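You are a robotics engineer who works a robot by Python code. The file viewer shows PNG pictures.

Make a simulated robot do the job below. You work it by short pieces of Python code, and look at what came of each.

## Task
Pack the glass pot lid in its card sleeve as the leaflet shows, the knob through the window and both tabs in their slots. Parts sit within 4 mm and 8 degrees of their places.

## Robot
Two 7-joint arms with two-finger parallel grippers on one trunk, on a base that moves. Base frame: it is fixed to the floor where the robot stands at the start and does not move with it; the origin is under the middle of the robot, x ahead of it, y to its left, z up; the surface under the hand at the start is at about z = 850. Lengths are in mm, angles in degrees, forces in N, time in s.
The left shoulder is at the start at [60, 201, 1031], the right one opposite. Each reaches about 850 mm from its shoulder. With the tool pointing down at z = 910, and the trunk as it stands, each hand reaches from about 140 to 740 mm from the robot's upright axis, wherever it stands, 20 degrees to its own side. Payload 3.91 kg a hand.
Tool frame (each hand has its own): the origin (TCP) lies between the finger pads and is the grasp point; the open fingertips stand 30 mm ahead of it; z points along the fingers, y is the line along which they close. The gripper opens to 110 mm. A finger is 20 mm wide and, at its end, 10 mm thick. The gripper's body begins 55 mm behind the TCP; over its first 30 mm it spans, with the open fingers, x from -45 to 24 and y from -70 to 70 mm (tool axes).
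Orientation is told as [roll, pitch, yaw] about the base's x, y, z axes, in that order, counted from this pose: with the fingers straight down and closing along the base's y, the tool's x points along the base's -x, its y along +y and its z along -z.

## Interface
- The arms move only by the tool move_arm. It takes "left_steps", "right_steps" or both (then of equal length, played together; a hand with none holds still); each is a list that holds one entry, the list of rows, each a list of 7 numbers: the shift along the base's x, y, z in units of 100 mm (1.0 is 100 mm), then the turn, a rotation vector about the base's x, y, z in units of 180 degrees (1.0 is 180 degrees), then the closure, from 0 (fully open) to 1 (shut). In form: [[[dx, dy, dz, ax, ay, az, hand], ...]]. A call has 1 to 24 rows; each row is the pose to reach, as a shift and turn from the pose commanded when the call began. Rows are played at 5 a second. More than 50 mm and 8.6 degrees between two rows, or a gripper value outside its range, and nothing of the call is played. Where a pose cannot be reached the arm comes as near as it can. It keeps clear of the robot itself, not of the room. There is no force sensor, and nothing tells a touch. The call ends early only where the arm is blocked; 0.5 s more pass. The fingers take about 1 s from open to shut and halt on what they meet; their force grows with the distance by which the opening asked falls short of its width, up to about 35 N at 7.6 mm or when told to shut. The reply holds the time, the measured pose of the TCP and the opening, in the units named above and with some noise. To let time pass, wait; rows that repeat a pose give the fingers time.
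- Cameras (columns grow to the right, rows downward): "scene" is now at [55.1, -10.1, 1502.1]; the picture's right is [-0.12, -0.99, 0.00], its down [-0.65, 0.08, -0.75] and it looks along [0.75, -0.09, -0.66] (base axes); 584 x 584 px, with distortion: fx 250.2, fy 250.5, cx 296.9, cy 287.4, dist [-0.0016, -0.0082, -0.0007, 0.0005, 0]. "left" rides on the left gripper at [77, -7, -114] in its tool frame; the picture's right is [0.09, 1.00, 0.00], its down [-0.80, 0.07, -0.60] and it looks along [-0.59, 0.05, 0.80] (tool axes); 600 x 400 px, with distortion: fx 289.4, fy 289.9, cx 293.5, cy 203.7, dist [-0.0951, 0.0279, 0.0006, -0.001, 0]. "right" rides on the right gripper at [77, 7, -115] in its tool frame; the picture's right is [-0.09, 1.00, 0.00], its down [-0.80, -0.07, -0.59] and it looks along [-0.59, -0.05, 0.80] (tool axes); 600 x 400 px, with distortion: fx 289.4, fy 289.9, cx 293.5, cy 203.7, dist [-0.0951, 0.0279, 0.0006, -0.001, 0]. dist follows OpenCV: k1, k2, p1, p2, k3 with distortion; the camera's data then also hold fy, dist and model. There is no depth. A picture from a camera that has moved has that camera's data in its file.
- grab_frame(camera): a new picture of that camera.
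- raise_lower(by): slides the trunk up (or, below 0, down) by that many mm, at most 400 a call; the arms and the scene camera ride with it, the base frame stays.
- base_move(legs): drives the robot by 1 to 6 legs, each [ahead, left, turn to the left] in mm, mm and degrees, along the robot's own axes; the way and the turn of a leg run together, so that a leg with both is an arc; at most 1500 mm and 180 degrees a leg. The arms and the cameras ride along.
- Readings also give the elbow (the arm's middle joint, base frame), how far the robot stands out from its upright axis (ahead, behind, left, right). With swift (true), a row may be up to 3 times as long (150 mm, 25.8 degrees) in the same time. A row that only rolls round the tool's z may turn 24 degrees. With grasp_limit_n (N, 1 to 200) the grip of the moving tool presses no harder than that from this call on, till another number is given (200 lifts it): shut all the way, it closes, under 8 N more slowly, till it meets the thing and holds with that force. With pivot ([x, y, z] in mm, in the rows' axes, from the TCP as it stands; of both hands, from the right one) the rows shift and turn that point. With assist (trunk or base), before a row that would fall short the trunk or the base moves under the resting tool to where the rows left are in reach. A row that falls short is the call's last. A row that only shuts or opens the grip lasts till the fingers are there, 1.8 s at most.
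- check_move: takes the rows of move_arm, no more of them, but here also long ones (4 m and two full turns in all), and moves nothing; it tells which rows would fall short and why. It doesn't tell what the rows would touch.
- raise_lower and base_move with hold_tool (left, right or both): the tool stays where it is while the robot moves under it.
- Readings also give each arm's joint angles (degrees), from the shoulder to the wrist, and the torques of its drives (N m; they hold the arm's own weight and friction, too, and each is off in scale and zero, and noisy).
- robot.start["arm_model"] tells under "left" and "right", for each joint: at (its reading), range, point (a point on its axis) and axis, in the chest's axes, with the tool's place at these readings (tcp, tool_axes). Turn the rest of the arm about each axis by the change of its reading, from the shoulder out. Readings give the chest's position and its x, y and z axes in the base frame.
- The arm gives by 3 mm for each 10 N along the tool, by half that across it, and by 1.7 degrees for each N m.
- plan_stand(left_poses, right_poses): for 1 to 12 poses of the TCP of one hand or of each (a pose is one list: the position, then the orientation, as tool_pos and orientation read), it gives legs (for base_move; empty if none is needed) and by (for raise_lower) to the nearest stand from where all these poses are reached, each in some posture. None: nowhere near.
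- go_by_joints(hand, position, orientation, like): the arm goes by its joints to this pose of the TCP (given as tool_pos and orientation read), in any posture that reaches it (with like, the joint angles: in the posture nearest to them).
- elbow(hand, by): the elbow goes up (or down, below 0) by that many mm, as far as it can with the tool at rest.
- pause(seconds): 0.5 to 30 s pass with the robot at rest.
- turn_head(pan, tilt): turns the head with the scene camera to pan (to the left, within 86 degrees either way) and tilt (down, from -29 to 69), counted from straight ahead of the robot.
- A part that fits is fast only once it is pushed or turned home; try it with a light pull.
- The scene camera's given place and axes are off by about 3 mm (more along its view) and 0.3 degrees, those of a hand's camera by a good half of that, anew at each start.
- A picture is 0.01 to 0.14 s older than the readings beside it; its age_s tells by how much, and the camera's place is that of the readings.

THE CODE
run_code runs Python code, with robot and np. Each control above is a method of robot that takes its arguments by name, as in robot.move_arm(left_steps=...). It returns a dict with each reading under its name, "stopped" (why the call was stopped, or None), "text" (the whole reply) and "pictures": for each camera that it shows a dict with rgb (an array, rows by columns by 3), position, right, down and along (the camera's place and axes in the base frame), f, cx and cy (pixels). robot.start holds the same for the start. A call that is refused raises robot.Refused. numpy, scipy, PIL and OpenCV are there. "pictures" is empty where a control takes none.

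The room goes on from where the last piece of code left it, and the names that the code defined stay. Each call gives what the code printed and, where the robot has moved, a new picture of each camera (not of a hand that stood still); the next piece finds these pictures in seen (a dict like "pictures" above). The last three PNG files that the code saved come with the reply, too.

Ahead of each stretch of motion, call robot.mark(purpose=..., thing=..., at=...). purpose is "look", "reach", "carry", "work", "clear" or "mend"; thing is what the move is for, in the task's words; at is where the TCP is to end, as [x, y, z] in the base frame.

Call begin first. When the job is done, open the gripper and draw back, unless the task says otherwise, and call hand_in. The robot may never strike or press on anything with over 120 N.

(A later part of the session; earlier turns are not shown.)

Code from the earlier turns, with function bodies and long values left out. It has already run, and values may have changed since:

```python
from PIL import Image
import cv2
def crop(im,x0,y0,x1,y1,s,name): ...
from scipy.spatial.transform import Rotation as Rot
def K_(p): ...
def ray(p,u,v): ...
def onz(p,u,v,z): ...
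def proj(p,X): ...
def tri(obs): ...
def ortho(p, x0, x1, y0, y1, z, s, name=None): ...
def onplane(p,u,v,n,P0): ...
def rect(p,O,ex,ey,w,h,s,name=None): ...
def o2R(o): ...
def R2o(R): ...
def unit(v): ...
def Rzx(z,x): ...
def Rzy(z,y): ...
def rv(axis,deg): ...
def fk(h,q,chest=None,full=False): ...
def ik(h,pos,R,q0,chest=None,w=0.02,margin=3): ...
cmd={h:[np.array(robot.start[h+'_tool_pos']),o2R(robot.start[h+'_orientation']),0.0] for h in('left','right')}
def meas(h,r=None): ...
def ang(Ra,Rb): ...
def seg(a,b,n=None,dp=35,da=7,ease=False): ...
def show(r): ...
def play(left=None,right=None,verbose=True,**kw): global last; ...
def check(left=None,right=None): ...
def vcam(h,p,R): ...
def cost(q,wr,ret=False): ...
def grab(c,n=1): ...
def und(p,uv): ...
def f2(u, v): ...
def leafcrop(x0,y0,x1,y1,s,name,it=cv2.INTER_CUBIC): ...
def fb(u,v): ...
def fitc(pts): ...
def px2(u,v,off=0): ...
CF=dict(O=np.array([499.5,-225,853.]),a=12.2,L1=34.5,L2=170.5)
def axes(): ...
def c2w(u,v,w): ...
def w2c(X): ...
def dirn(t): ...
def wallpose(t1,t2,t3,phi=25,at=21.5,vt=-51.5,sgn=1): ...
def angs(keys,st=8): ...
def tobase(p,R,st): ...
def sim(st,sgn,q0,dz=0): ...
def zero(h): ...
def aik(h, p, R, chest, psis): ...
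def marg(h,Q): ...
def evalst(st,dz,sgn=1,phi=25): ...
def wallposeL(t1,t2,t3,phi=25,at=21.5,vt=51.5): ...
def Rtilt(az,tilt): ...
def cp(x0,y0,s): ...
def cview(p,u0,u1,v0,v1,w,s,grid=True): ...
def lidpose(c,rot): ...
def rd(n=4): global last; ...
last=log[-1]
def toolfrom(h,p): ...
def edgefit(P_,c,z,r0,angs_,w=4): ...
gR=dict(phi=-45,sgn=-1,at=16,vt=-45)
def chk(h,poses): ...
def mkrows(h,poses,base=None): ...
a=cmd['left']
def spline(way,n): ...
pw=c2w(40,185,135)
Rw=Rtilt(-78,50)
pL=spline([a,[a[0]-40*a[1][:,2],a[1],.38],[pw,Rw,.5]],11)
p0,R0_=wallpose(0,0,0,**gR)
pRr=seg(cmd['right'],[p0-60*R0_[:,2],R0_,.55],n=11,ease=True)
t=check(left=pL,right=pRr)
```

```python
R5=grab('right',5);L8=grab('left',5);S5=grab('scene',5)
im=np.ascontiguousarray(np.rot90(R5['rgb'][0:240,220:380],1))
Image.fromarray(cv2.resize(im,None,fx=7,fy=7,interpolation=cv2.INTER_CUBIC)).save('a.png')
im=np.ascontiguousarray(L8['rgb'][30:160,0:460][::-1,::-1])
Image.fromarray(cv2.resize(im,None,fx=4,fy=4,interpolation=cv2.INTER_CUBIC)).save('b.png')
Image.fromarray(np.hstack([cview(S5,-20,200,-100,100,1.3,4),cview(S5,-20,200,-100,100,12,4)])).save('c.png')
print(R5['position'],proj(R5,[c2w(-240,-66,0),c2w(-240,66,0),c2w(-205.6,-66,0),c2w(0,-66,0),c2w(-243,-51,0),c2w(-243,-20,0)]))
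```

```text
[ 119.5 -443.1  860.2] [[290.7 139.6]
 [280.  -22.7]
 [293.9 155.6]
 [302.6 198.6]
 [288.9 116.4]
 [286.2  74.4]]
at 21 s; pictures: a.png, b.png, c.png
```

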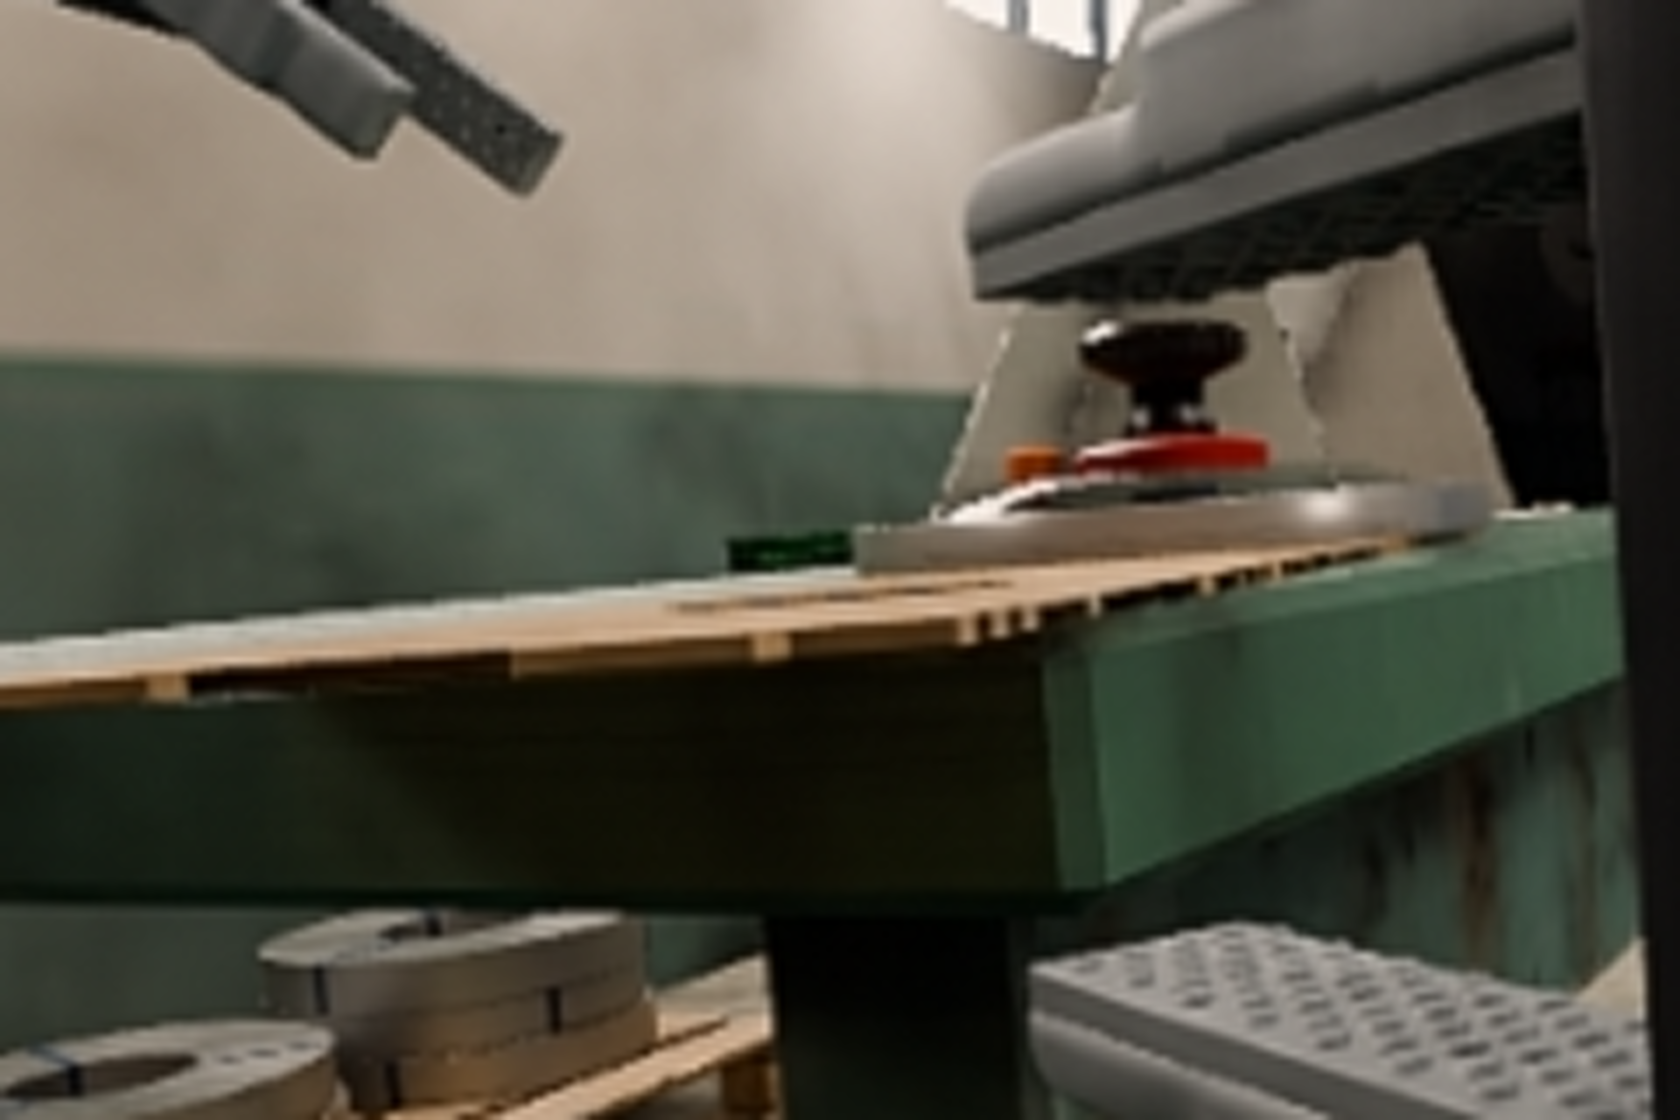

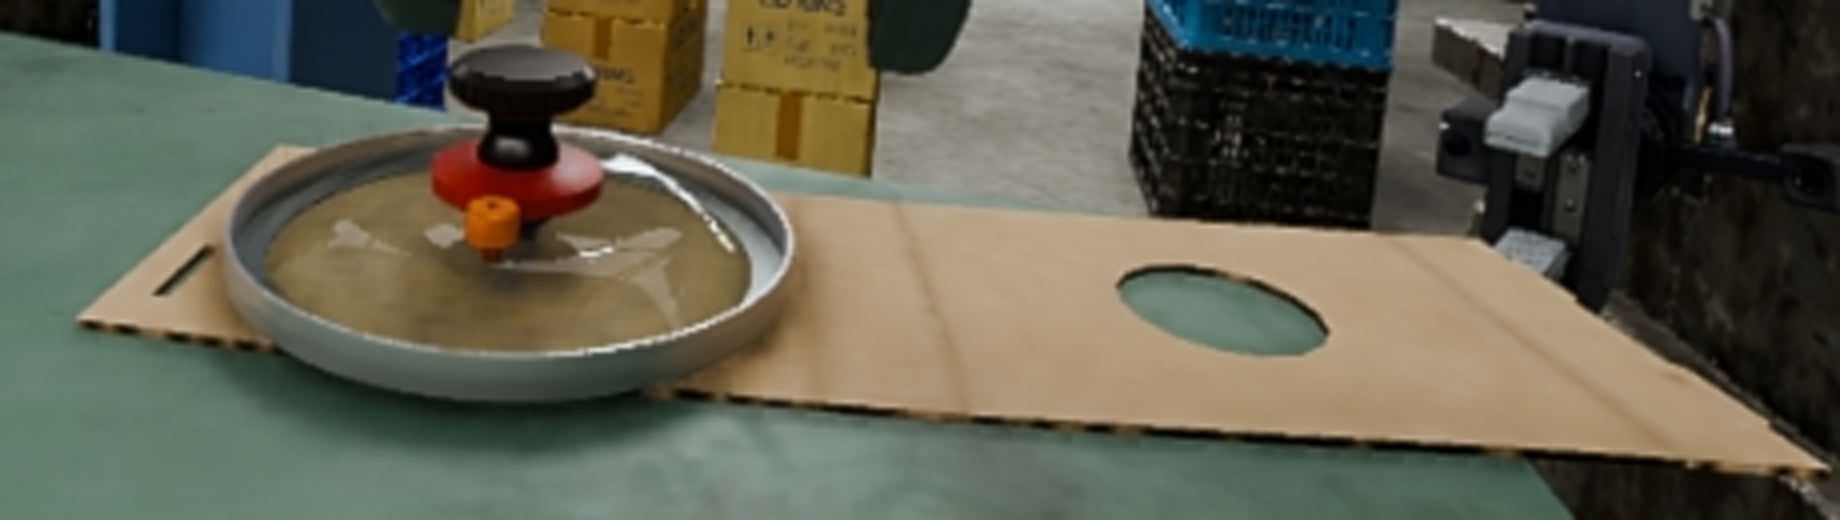

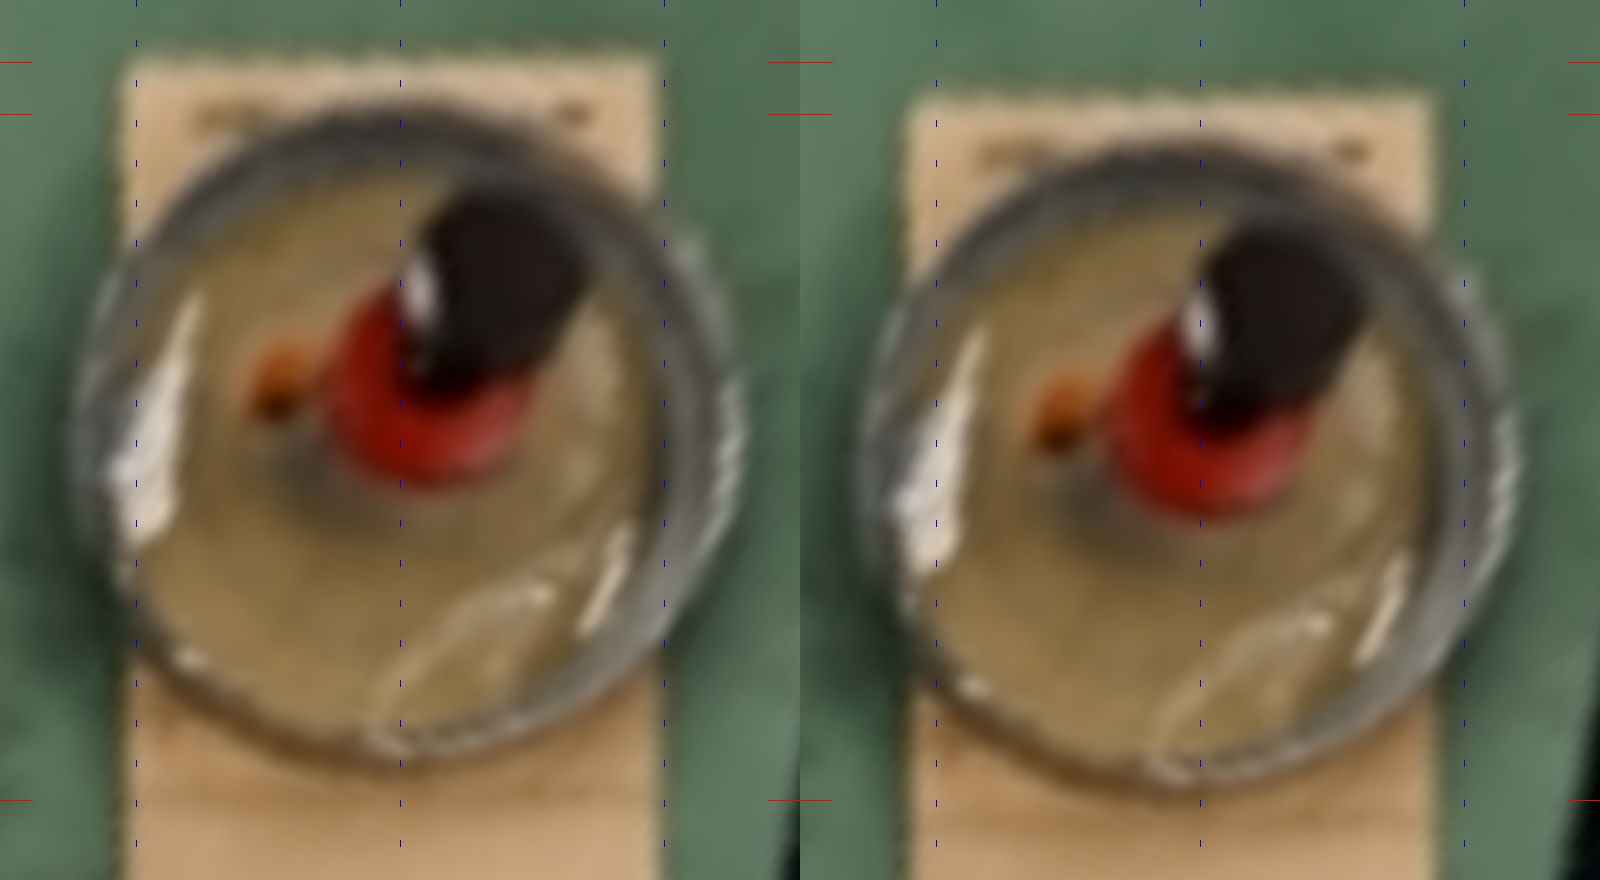

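```python
p0,R0_=wallpose(0,0,0,**gR)
lift=[[*wallpose(*t,**gR),1.] for t in angs([(0,0,0),(6,6,0),(22,13,0),(78,17,0)],5)]
print(len(lift),chk('right',[[p0,R0_,.7]]+lift[1:]))
dzc=np.array([0.5,0,-0.7])
ps=seg(cmd['right'],[p0+dzc,R0_,.78],n=4,ease=True)
r=play(right=ps)
R6=grab('right',3)
im=np.ascontiguousarray(np.rot90(R6['rgb'][60:240,240:360],1))
Image.fromarray(cv2.resize(im,None,fx=8,fy=8,interpolation=cv2.INTER_CUBIC)).save('a.png')
```

```text
21 every row is in reach
clock 22.9; stopped None; left_tool_pos [503.3, -33.2, 987.9]; left_orientation [-0.2, -50.1, -78.0]; left_gripper_width 55.0; left_joint angles [9.8, 40.5, 34.0, 98.4, 9.2, 29.2, -73.1]; left_joint torques [-6.53, -15.0, 6.57, -5.89, 0.35, -0.27, -0.01]; right_tool_pos [279.2, -338.9, 851.7]; right_orientation [90.2, 0.3, -33.2]; right_gripper_width 24.1; right_joint angles [58.1, 49.5, -19.0, 110.5, 56.2, 97.5, -91.6]; right_joint torques [-2.31, -13.9, 1.0, 0.1, -0.04, 1.24, -0.06]; chest position [2.6, -1.0, 1030.1]; 
right err [-0.7 -0.5  1.2] 0.37
at 23 s; pictures: scene, right, a.png
```

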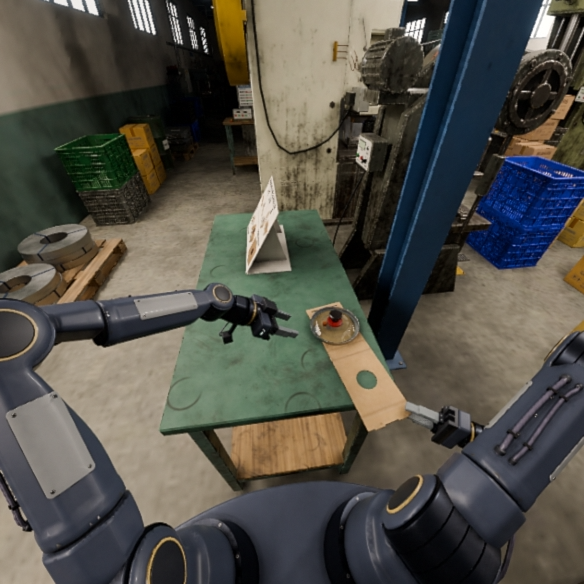

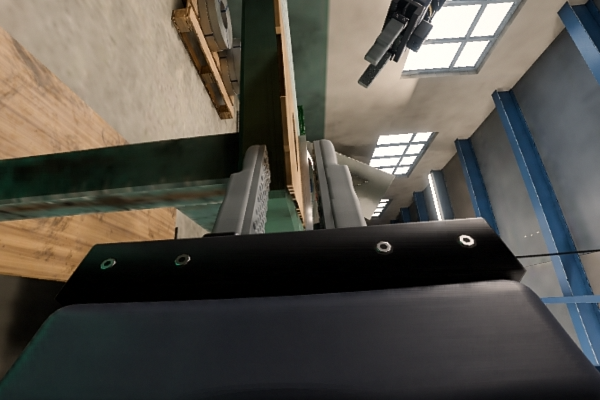

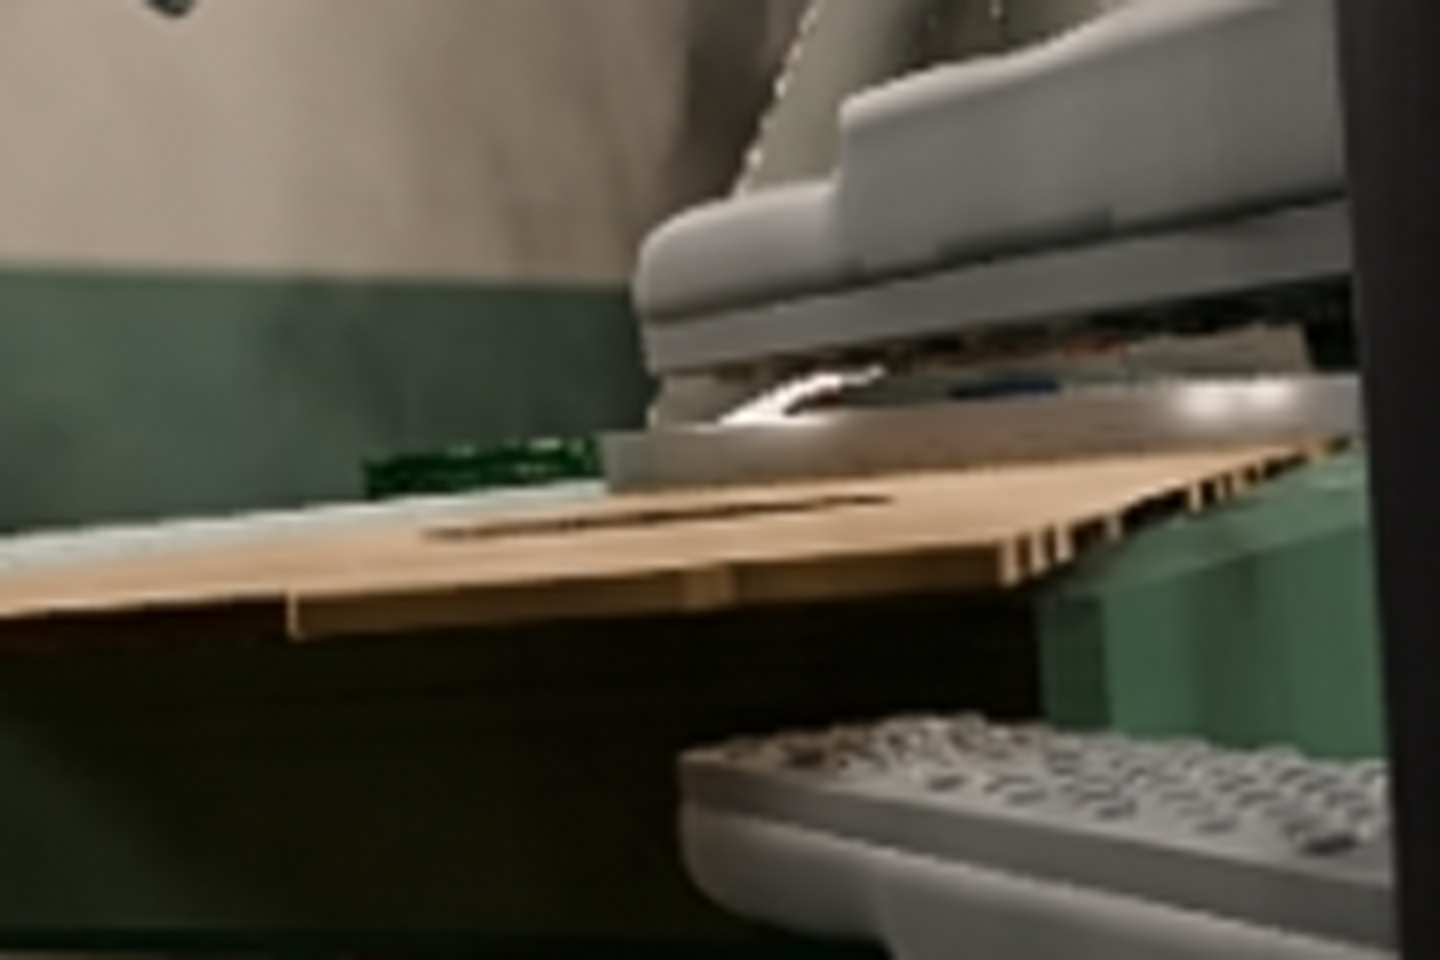

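```python
a=cmd['right']
r=play(right=[[a[0],a[1],1.0]],verbose=False);print(r['right_gripper_width'])
def rp(t):
    p,R=wallpose(*t,**gR);return [p+dzc,R,1.0]
lift=[rp(t) for t in angs([(0,0,0),(1,1,0),(6,6,0),(22,13,0),(36,14,0)],5)[1:]]
robot.mark(purpose='work',thing='fold the sleeve\'s first wall up',at=rp((78,17,0))[0].tolist())
r=play(right=lift)
L9=grab('left',3)
im=np.ascontiguousarray(L9['rgb'][30:240,0:460][::-1,::-1])
Image.fromarray(cv2.resize(im,None,fx=4,fy=4,interpolation=cv2.INTER_CUBIC)).save('b.png')
```

```text
right err [-0.1 -0.2  0.8] 0.37
1.8
clock 26.6; stopped None; left_tool_pos [503.3, -32.9, 987.9]; left_orientation [-0.2, -50.1, -78.0]; left_gripper_width 55.0; left_joint angles [9.8, 40.5, 34.0, 98.4, 9.2, 29.2, -73.1]; left_joint torques [-6.51, -15.55, 6.73, -5.38, 0.4, -0.29, 0.03]; right_tool_pos [359.2, -322.8, 1031.8]; right_orientation [50.0, 32.5, -45.4]; right_gripper_width 1.8; right_joint angles [22.6, 7.9, -23.3, 107.8, 40.6, 81.4, -1.2]; right_joint torques [-1.65, -8.02, 2.2, -4.95, 1.08, 0.93, -0.07]; chest position [1.8, -0.6, 1030.0]; 
right err [ 0.  -1.1  1.4] 0.33
at 27 s; pictures: scene, right, b.png
```

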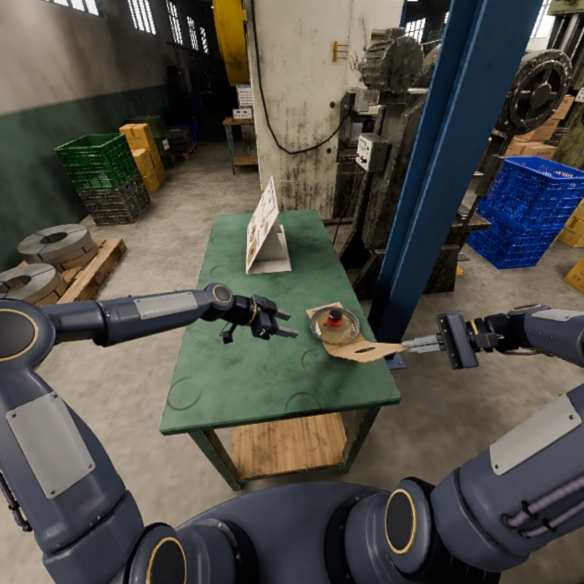

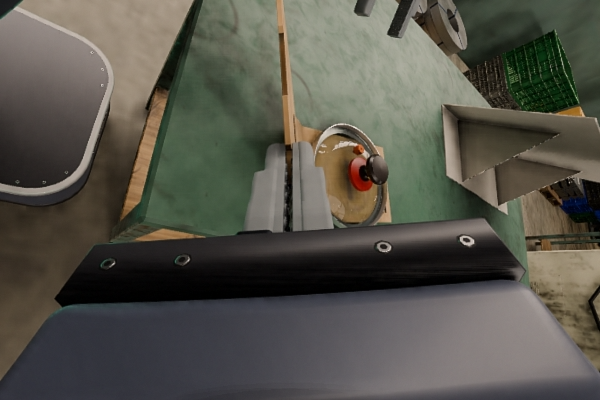

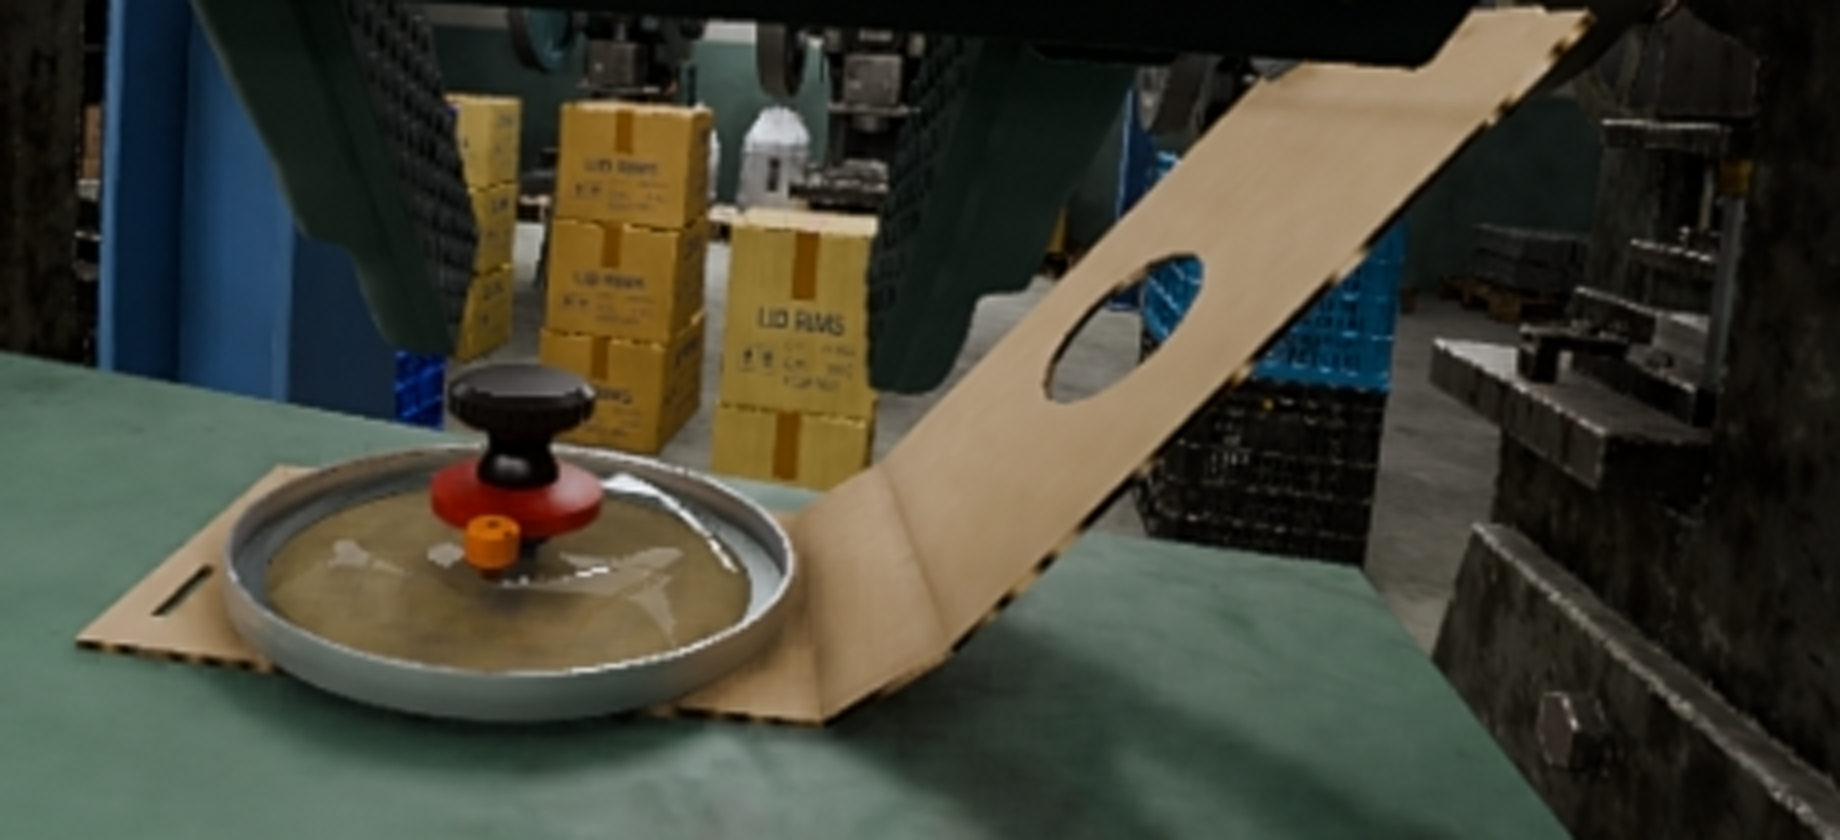

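```python
def flipc(x1,y1,s): return lambda u,v:(x1-1-((u+.5)/s-.5),y1-1-((v+.5)/s-.5))
f9=flipc(460,240,4)
def onv(P_,u,v,vv=66): return w2c(onplane(P_,u,v,axes()[1],c2w(0,vv,0)))
pts=np.array([onv(L9,*f9(*q)) for q in[(78,643),(825,722),(950,653),(1497,121),(1592,14)]]);print(pts)
d=np.diff(pts,axis=0);print(np.degrees(np.arctan2(d[:,2],-d[:,0])),np.linalg.norm(d,axis=1))
lift=[rp(t) for t in angs([(36,14,0),(76,19,0),(77,19,0)],5)[1:]]
print(check(right=lift))
```

```text
[[ 184.8   66.    -0.6]
 [   0.7   66.     1.1]
 [ -26.6   66.    20.8]
 [-138.3   66.   152.7]
 [-157.7   66.   178.1]]
[ 0.5 35.8 49.8 52.7] [184.1  33.7 172.8  32. ]
every row is in reach
at 27 s; pictures: scene
```

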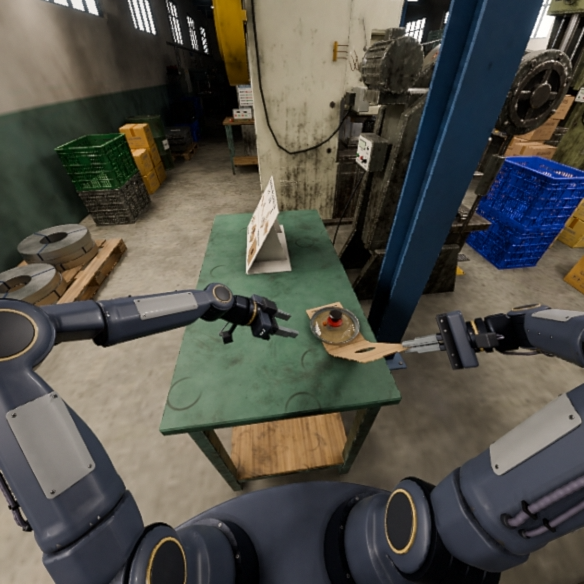

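```python
HO=(79,17,0)
lift=[rp(t) for t in angs([(36,14,0),(38,14,0),(76,17,0),HO],5)[1:]]
t=check(right=lift);print(t)
if 'every row' in t:
    r=play(right=lift)
    L10=grab('left',3)
    im=np.ascontiguousarray(L10['rgb'][30:240,160:460][::-1,::-1])
    Image.fromarray(cv2.resize(im,None,fx=5,fy=5,interpolation=cv2.INTER_CUBIC)).save('b.png')
```

```text
every row is in reach
clock 29.3; stopped None; left_tool_pos [503.2, -32.9, 988.0]; left_orientation [-0.1, -50.1, -78.0]; left_gripper_width 55.0; left_joint angles [9.8, 40.4, 34.0, 98.6, 9.2, 29.1, -73.1]; left_joint torques [-6.16, -15.17, 7.02, -5.62, 0.36, -0.24, -0.06]; right_tool_pos [532.1, -286.0, 1093.9]; right_orientation [-8.7, 44.6, -84.4]; right_gripper_width 1.8; right_joint angles [7.4, 41.6, -18.2, 46.2, 30.5, 113.4, 67.2]; right_joint torques [-6.2, -16.28, 2.09, -6.09, 1.06, 0.49, -0.17]; chest position [1.6, -0.9, 1031.1]; 
right err [-0.3 -0.9  2.4] 0.25
at 29 s; pictures: scene, right, b.png
```

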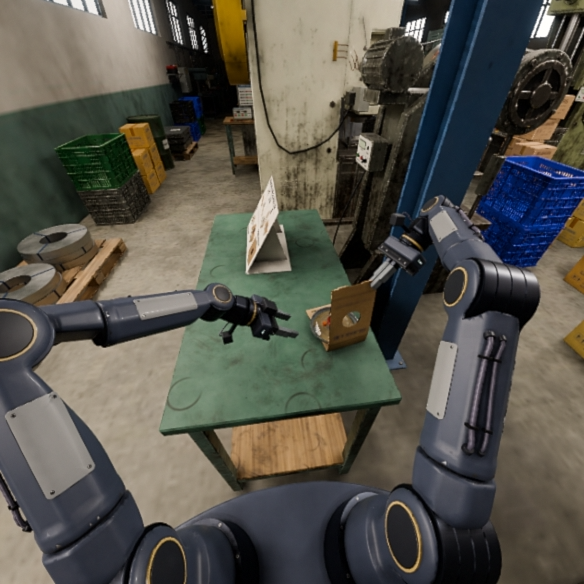

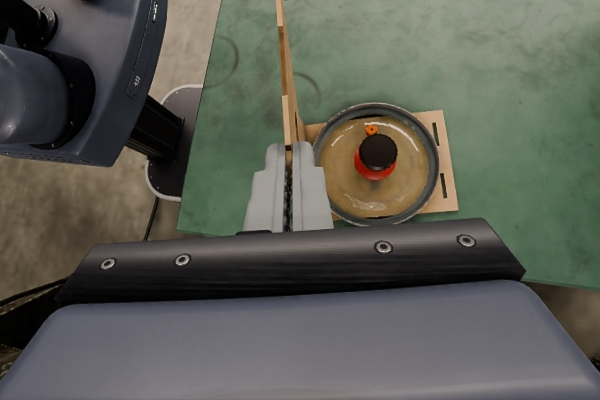

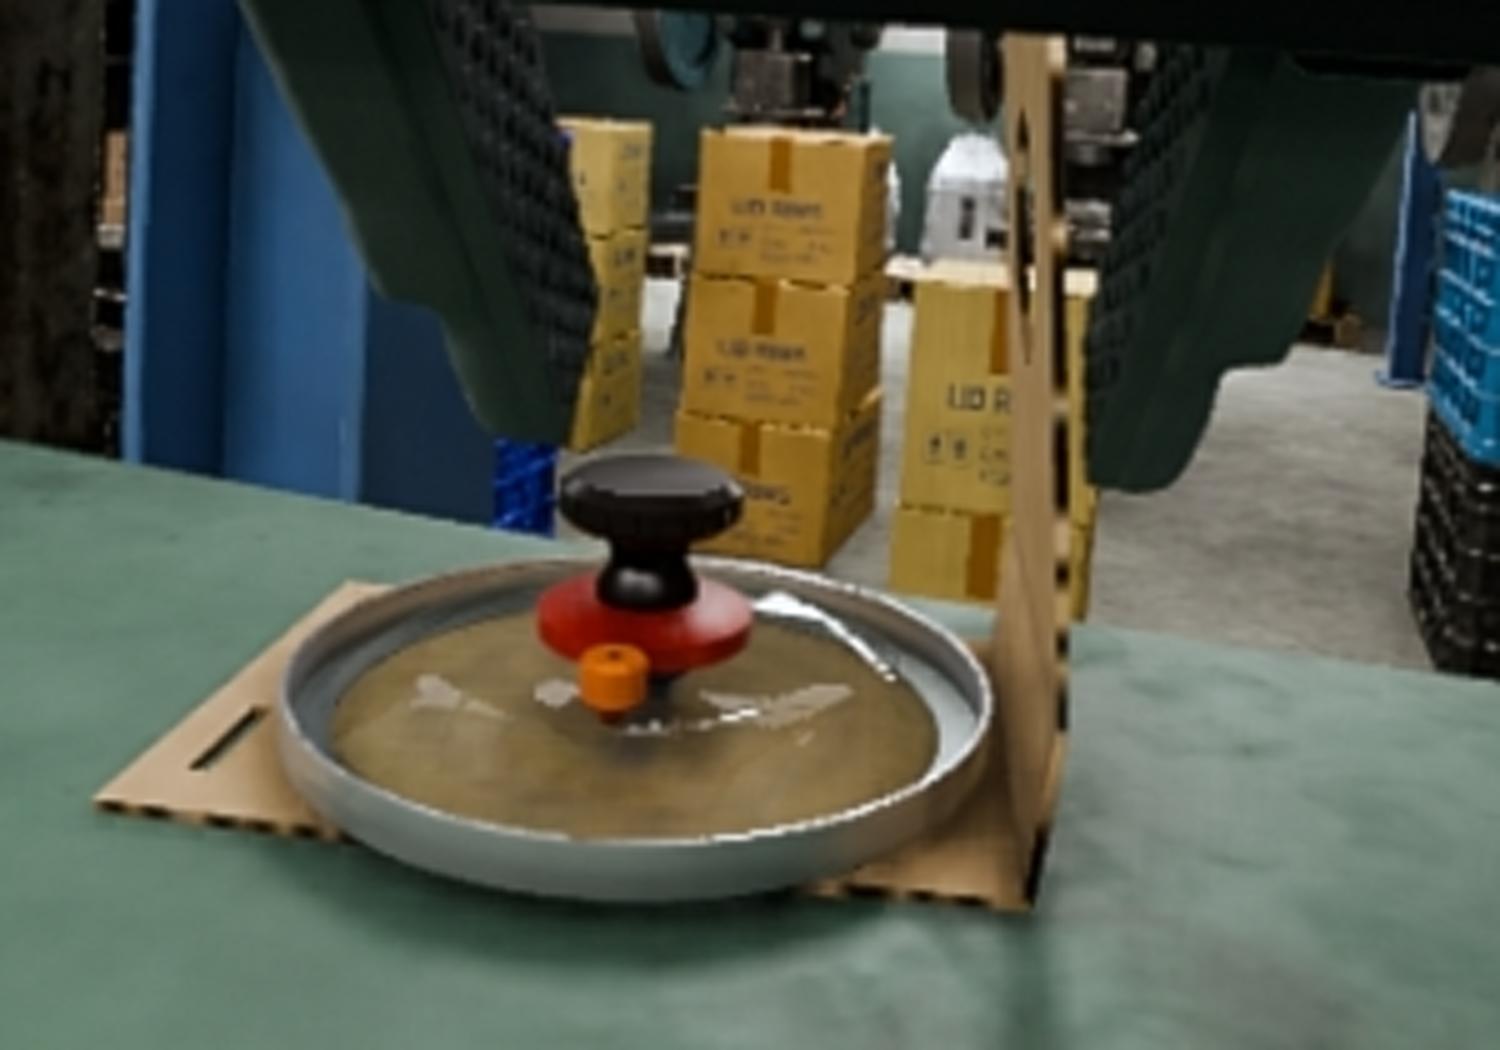

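```python
R7=grab('right',5);rdR7=meas('right');rdL10=meas('left')
print(toolfrom('right',R7)[0],rdR7[0],toolfrom('left',L10)[0],rdL10[0])
Image.fromarray(np.hstack([cview(R7,-20,200,-100,100,1.4,4),cview(R7,-20,200,-100,100,12.5,4)])).save('a.png')
gL=dict(phi=25,at=21.3,vt=51.5)
pH,RH=wallposeL(*HO,**gL)
pL=spline([cmd['left'],[pH-42*RH[:,2],RH,.68]],11)
print(max(ang(a[1],b[1]) for a,b in zip(pL,pL[1:])))
t=chk('left',pL[1::2]+[pL[-1]]+[[*wallposeL(*t),1.] for t in angs([HO,(90,50,10),(90,78,25),(90,86,55),(90,87,90),(90,90,90)],13)]);print(t)
```

```text
[ 531.  -284.6 1091.5] [ 532.1 -286.  1093.9] [502.9 -30.7 988.5] [503.2 -32.9 988. ]
7.401489816860551
every row is in reach
at 29 s; pictures: scene, a.png
```

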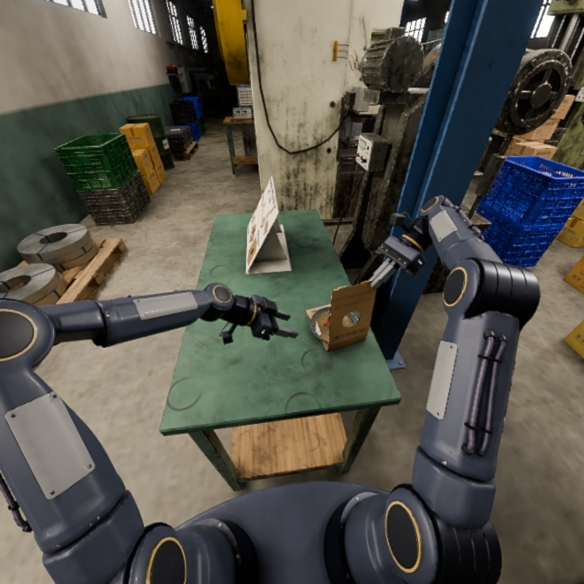

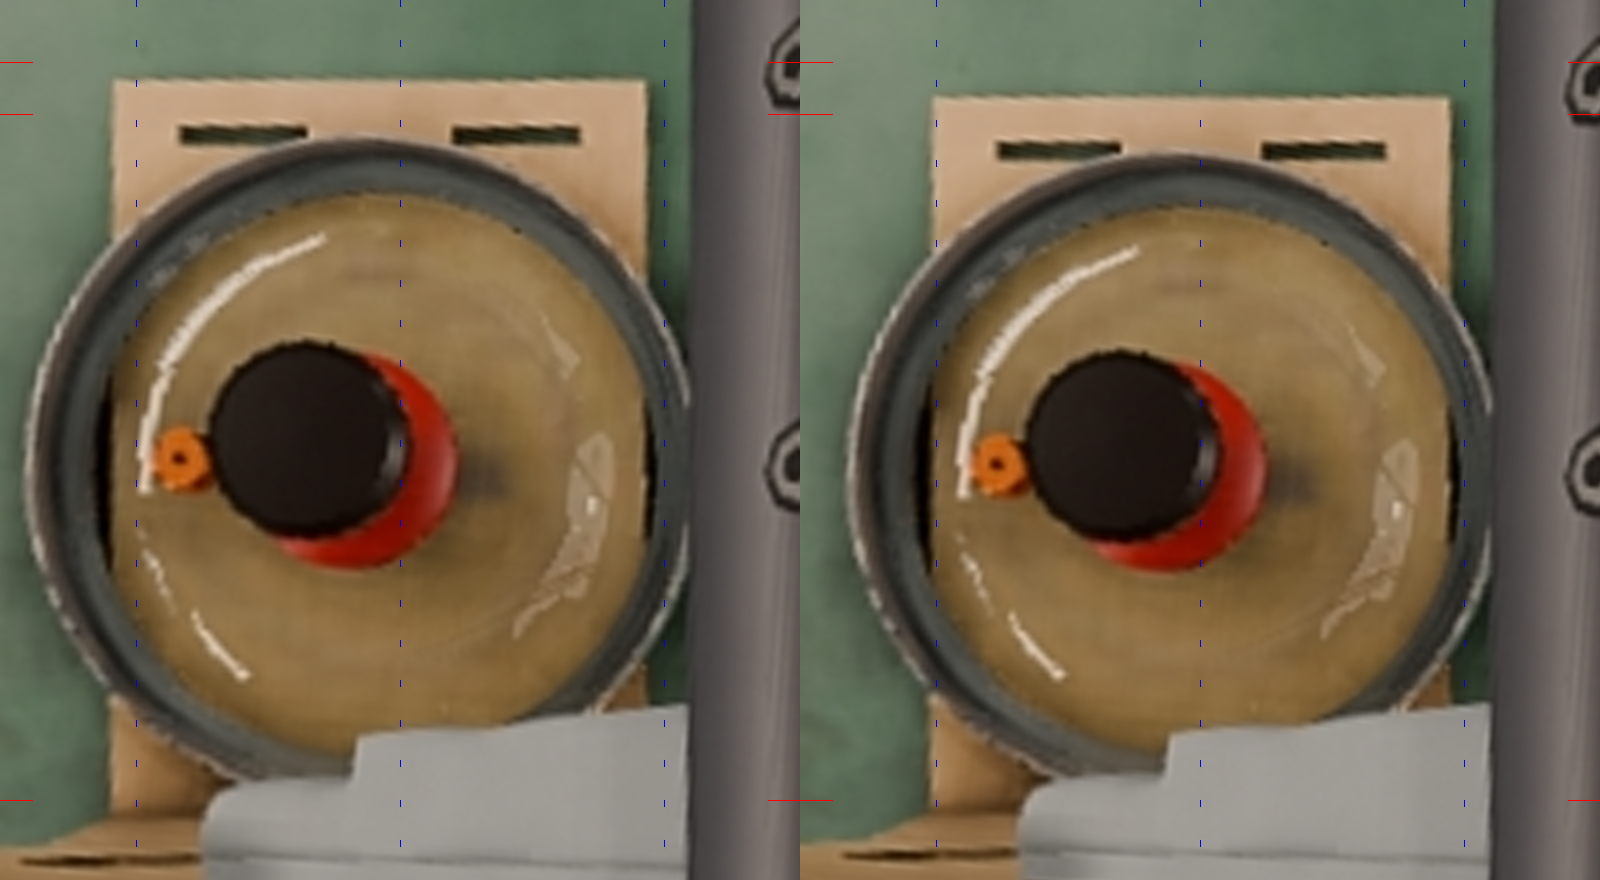

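```python
robot.mark(purpose='reach',thing='tab wall of the card sleeve',at=pH.tolist())
r=play(left=pL)
L11=grab('left',4);R8=grab('right',3);S8=grab('scene',5);rd11=meas('left')
im=np.ascontiguousarray(L11['rgb'][0:240,170:430][::-1,::-1])
Image.fromarray(cv2.resize(im,None,fx=5,fy=5,interpolation=cv2.INTER_CUBIC)).save('b.png')
crop(S8['rgb'],280,255,410,360,9,'a.png')
```

```text
STOPPED clock: 33.1
left_tool_pos: [488.5, -84.9, 1048.4]
left_orientation: [-167.7, -66.1, 92.1]
left_gripper_width: 35.4
left_joint angles: [40.0, 105.9, 85.1, 105.3, 7.0, 10.7, -113.4]
left_joint torques: [-7.28, -12.76, 8.94, 3.79, 0.15, 0.65, -0.01]
left_elbow: [311.1, 367.9, 872.6]
right_tool_pos: [532.3, -286.1, 1094.4]
right_orientation: [-8.5, 44.5, -84.5]
right_gripper_width: 1.8
right_joint angles: [7.4, 41.4, -18.2, 46.4, 30.5, 113.0, 67.1]
right_joint torques: [-6.24, -16.27, 1.97, -6.22, 0.92, 0.53, -0.1]
right_elbow: [284.4, -315.2, 1258.8]
left joints allow a turn about the tool's z of: [110.0, -340.0]
trunk travel left (down, up): [-476.0, 114.0]
robot x, y, heading: [-4.1, 1.3, -0.0]
stands out: [631.0, 287.0, 441.0, 482.0]
chest position: [2.4, -0.5, 1031.3]
chest axes: [[1.0, 0.0005, -0.0025], [-0.0005, 1.0, 0.0005], [0.0025, -0.0005, 1.0]]
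head pan, tilt: [-7.1, 41.0]
stopped in row 11 (left hand): the arm was blocked; the commanded pose is now the measured one
clock 33.1; stopped stopped in row 11 (left hand): the arm was blocked; the commanded pose is now the measured one; left_tool_pos [488.5, -84.9, 1048.4]; left_orientation [-167.7, -66.1, 92.1]; left_gripper_width 35.4; left_joint angles [40.0, 105.9, 85.1, 105.3, 7.0, 10.7, -113.4]; left_joint torques [-7.28, -12.76, 8.94, 3.79, 0.15, 0.65, -0.01]; right_tool_pos [532.3, -286.1, 1094.4]; right_orientation [-8.5, 44.5, -84.5]; right_gripper_width 1.8; right_joint angles [7.4, 41.4, -18.2, 46.4, 30.5, 113.0, 67.1]; right_joint torques [-6.24, -16.27, 1.97, -6.22, 0.92, 0.53, -0.1]; chest position [2.4, -0.5, 1031.3]; 
left err [-0.9 22.2  2.2] 2.31
at 33 s; pictures: scene, left, b.png, a.png
```

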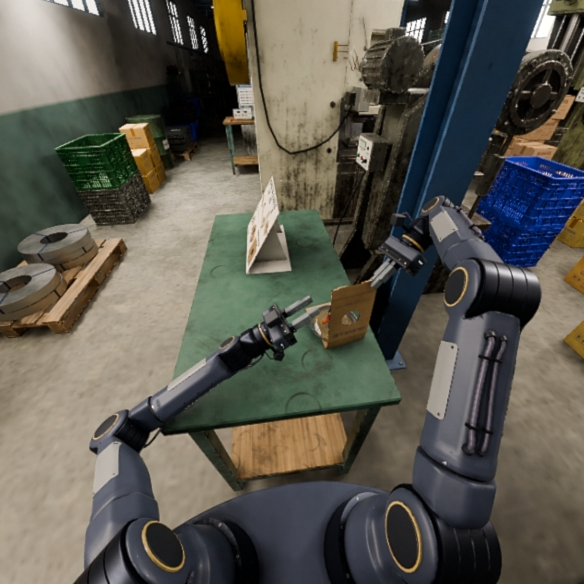

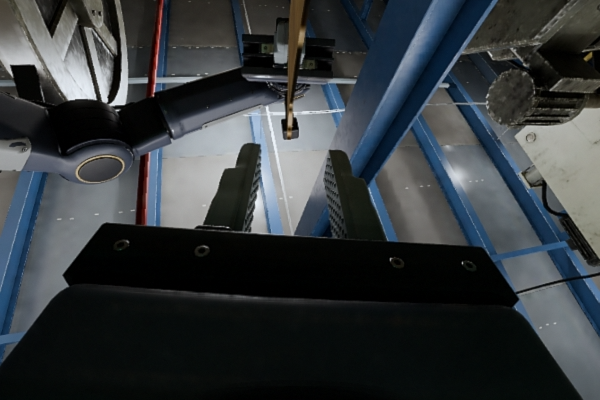

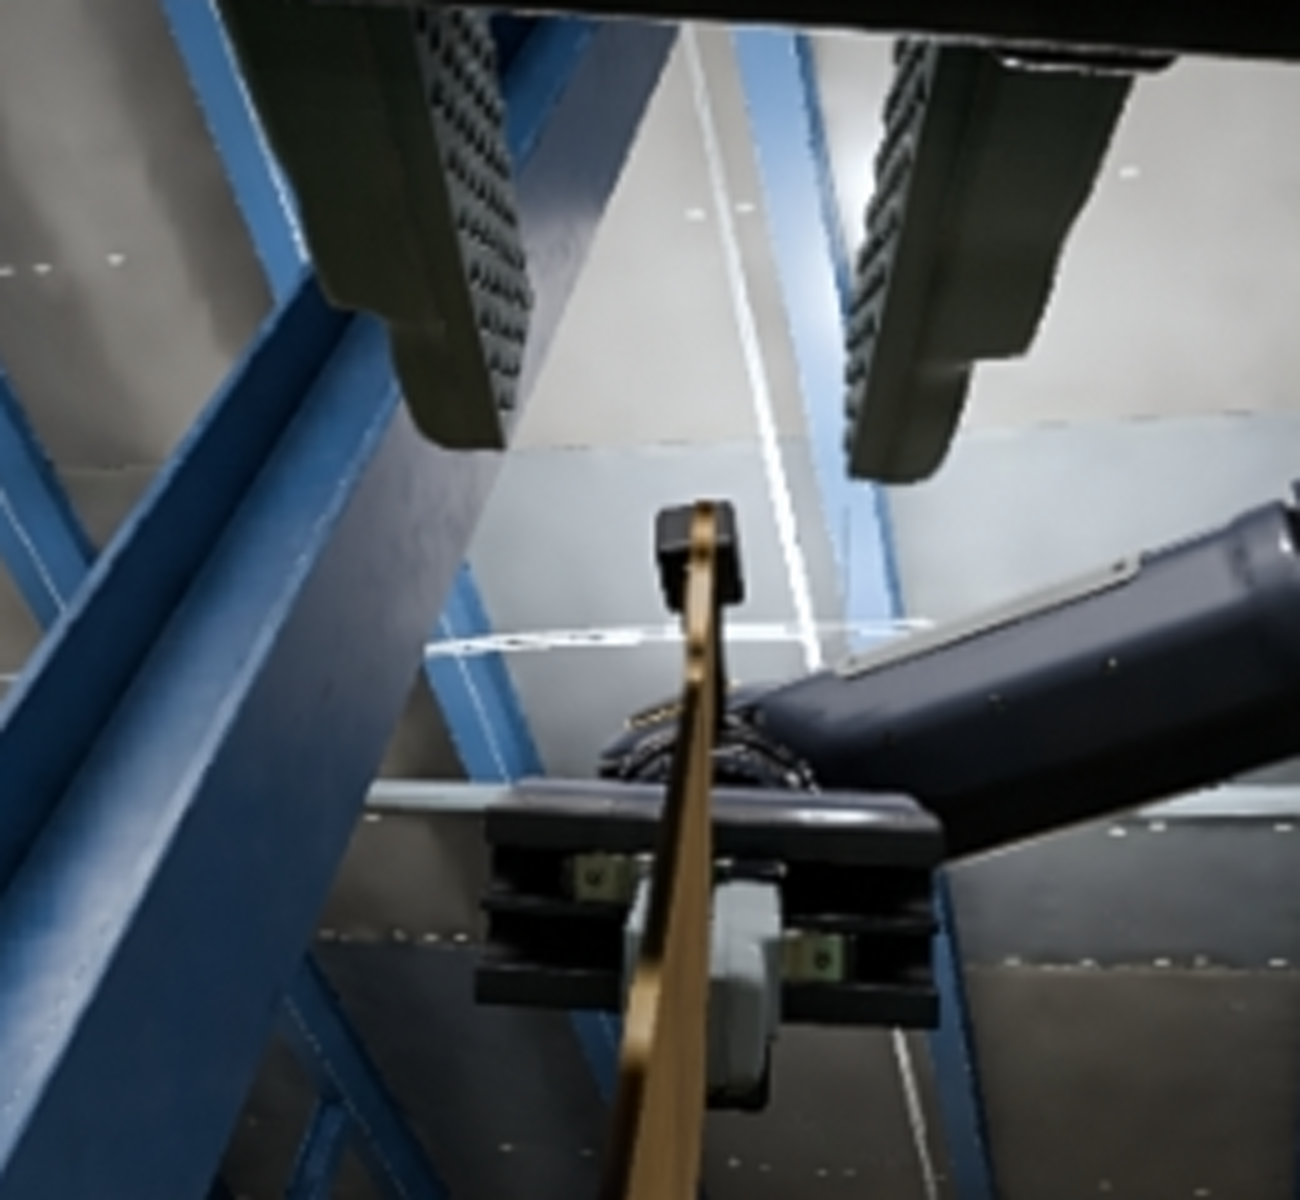

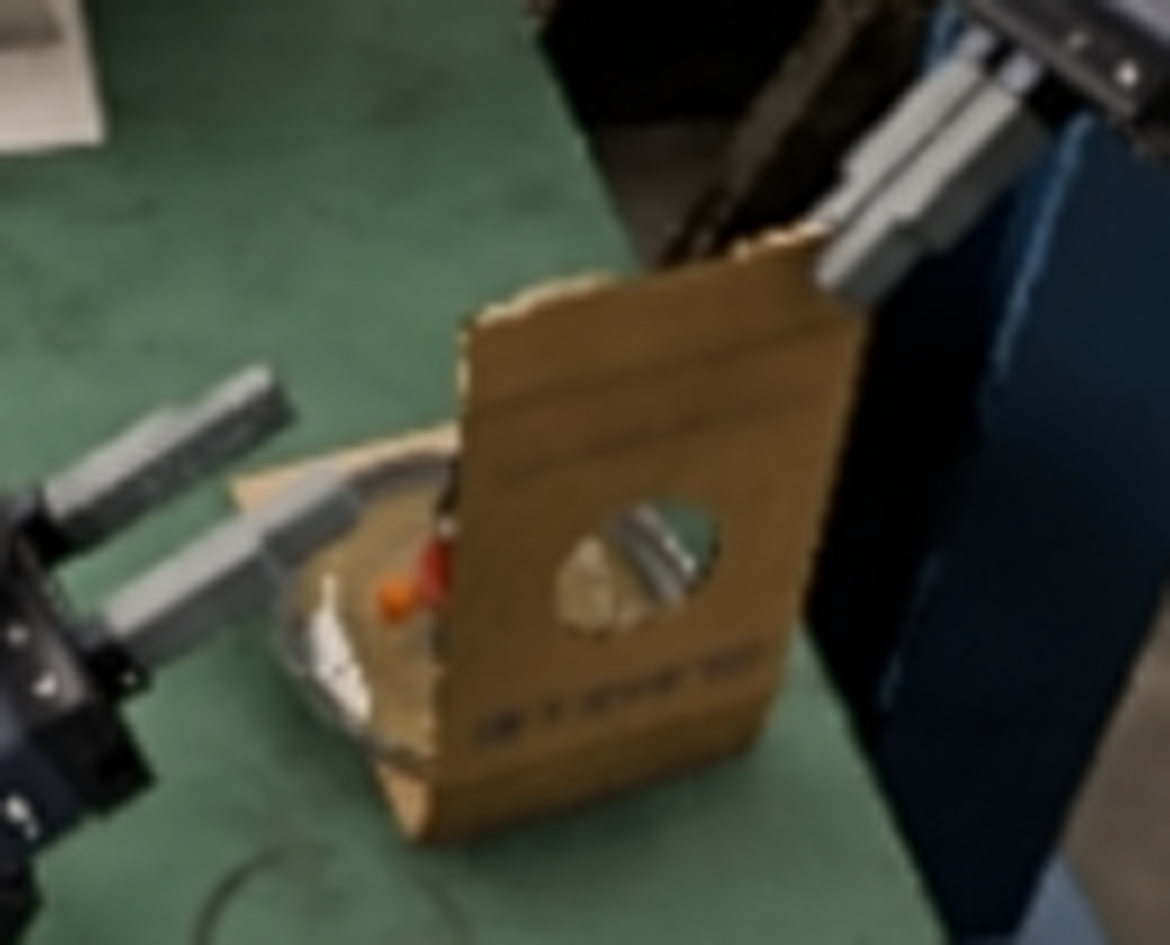

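```python
p,R=meas('left');cmd['left']=[p,R,.68]
Image.fromarray(np.hstack([cview(R7,-20,220,-100,100,1.4,4),cview(R8,-20,220,-100,100,1.4,4)])).save('a.png')
Image.fromarray(np.hstack([cview(S5,-60,260,-140,140,1.4,3),cview(S8,-60,260,-140,140,1.4,3)])).save('b.png')
ps_=np.arange(-130,11,10.)
Q=aik('left',p,R,last['chest position'],ps_)
for s,q in zip(ps_,Q): print(s,q[0].round(0),q[1,4:].round(0),fk('left',q[0],full=True)[2][3].round(0))
```

```text
-130.0 [ 40. 114.  92. 105. -39.  14. -72.] [141. -14. 108.] [296. 340. 832.]
-120.0 [  40.  107.   86.  105.    3.   11. -110.] [-177.  -11.   70.] [309. 363. 868.]
-110.0 [  39.   99.   79.  105.   44.   14. -145.] [-136.  -14.   35.] [320. 380. 909.]
-100.0 [  37.   92.   73.  105.   65.   21. -161.] [-115.  -21.   19.] [330. 389. 951.]
-90.0 [  35.   85.   66.  105.   76.   29. -168.] [-104.  -29.   12.] [338. 391. 995.]
-80.0 [  31.   78.   59.  105.   84.   37. -171.] [-96. -37.   9.] [ 344.  385. 1039.]
-70.0 [  27.   72.   52.  105.   90.   45. -171.] [-90. -45.   9.] [ 348.  372. 1082.]
-60.0 [  21.   66.   43.  105.   96.   53. -171.] [-84. -53.   9.] [ 350.  352. 1122.]
-50.0 [  14.   61.   34.  105.  100.   61. -169.] [-80. -61.  11.] [ 349.  326. 1158.]
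-40.0 [   7.   58.   23.  105.  105.   70. -167.] [-75. -70.  13.] [ 345.  294. 1190.]
-30.0 [  -2.   55.   12.  105.  110.   77. -165.] [-70. -77.  15.] [ 340.  257. 1215.]
-20.0 [ -11.   55.    0.  105.  115.   85. -161.] [-65. -85.  19.] [ 332.  217. 1234.]
-10.0 [ -21.   55.  -12.  105.  121.   92. -158.] [-59. -92.  22.] [ 322.  175. 1245.]
0.0 [ -29.   58.  -23.  105.  127.   99. -153.] [-53. -99.  27.] [ 311.  132. 1249.]
10.0 [ -37.   61.  -33.  105.  134.  105. -147.] [ -46. -105.   33.] [ 298.   89. 1245.]
at 33 s; pictures: a.png, b.png
```

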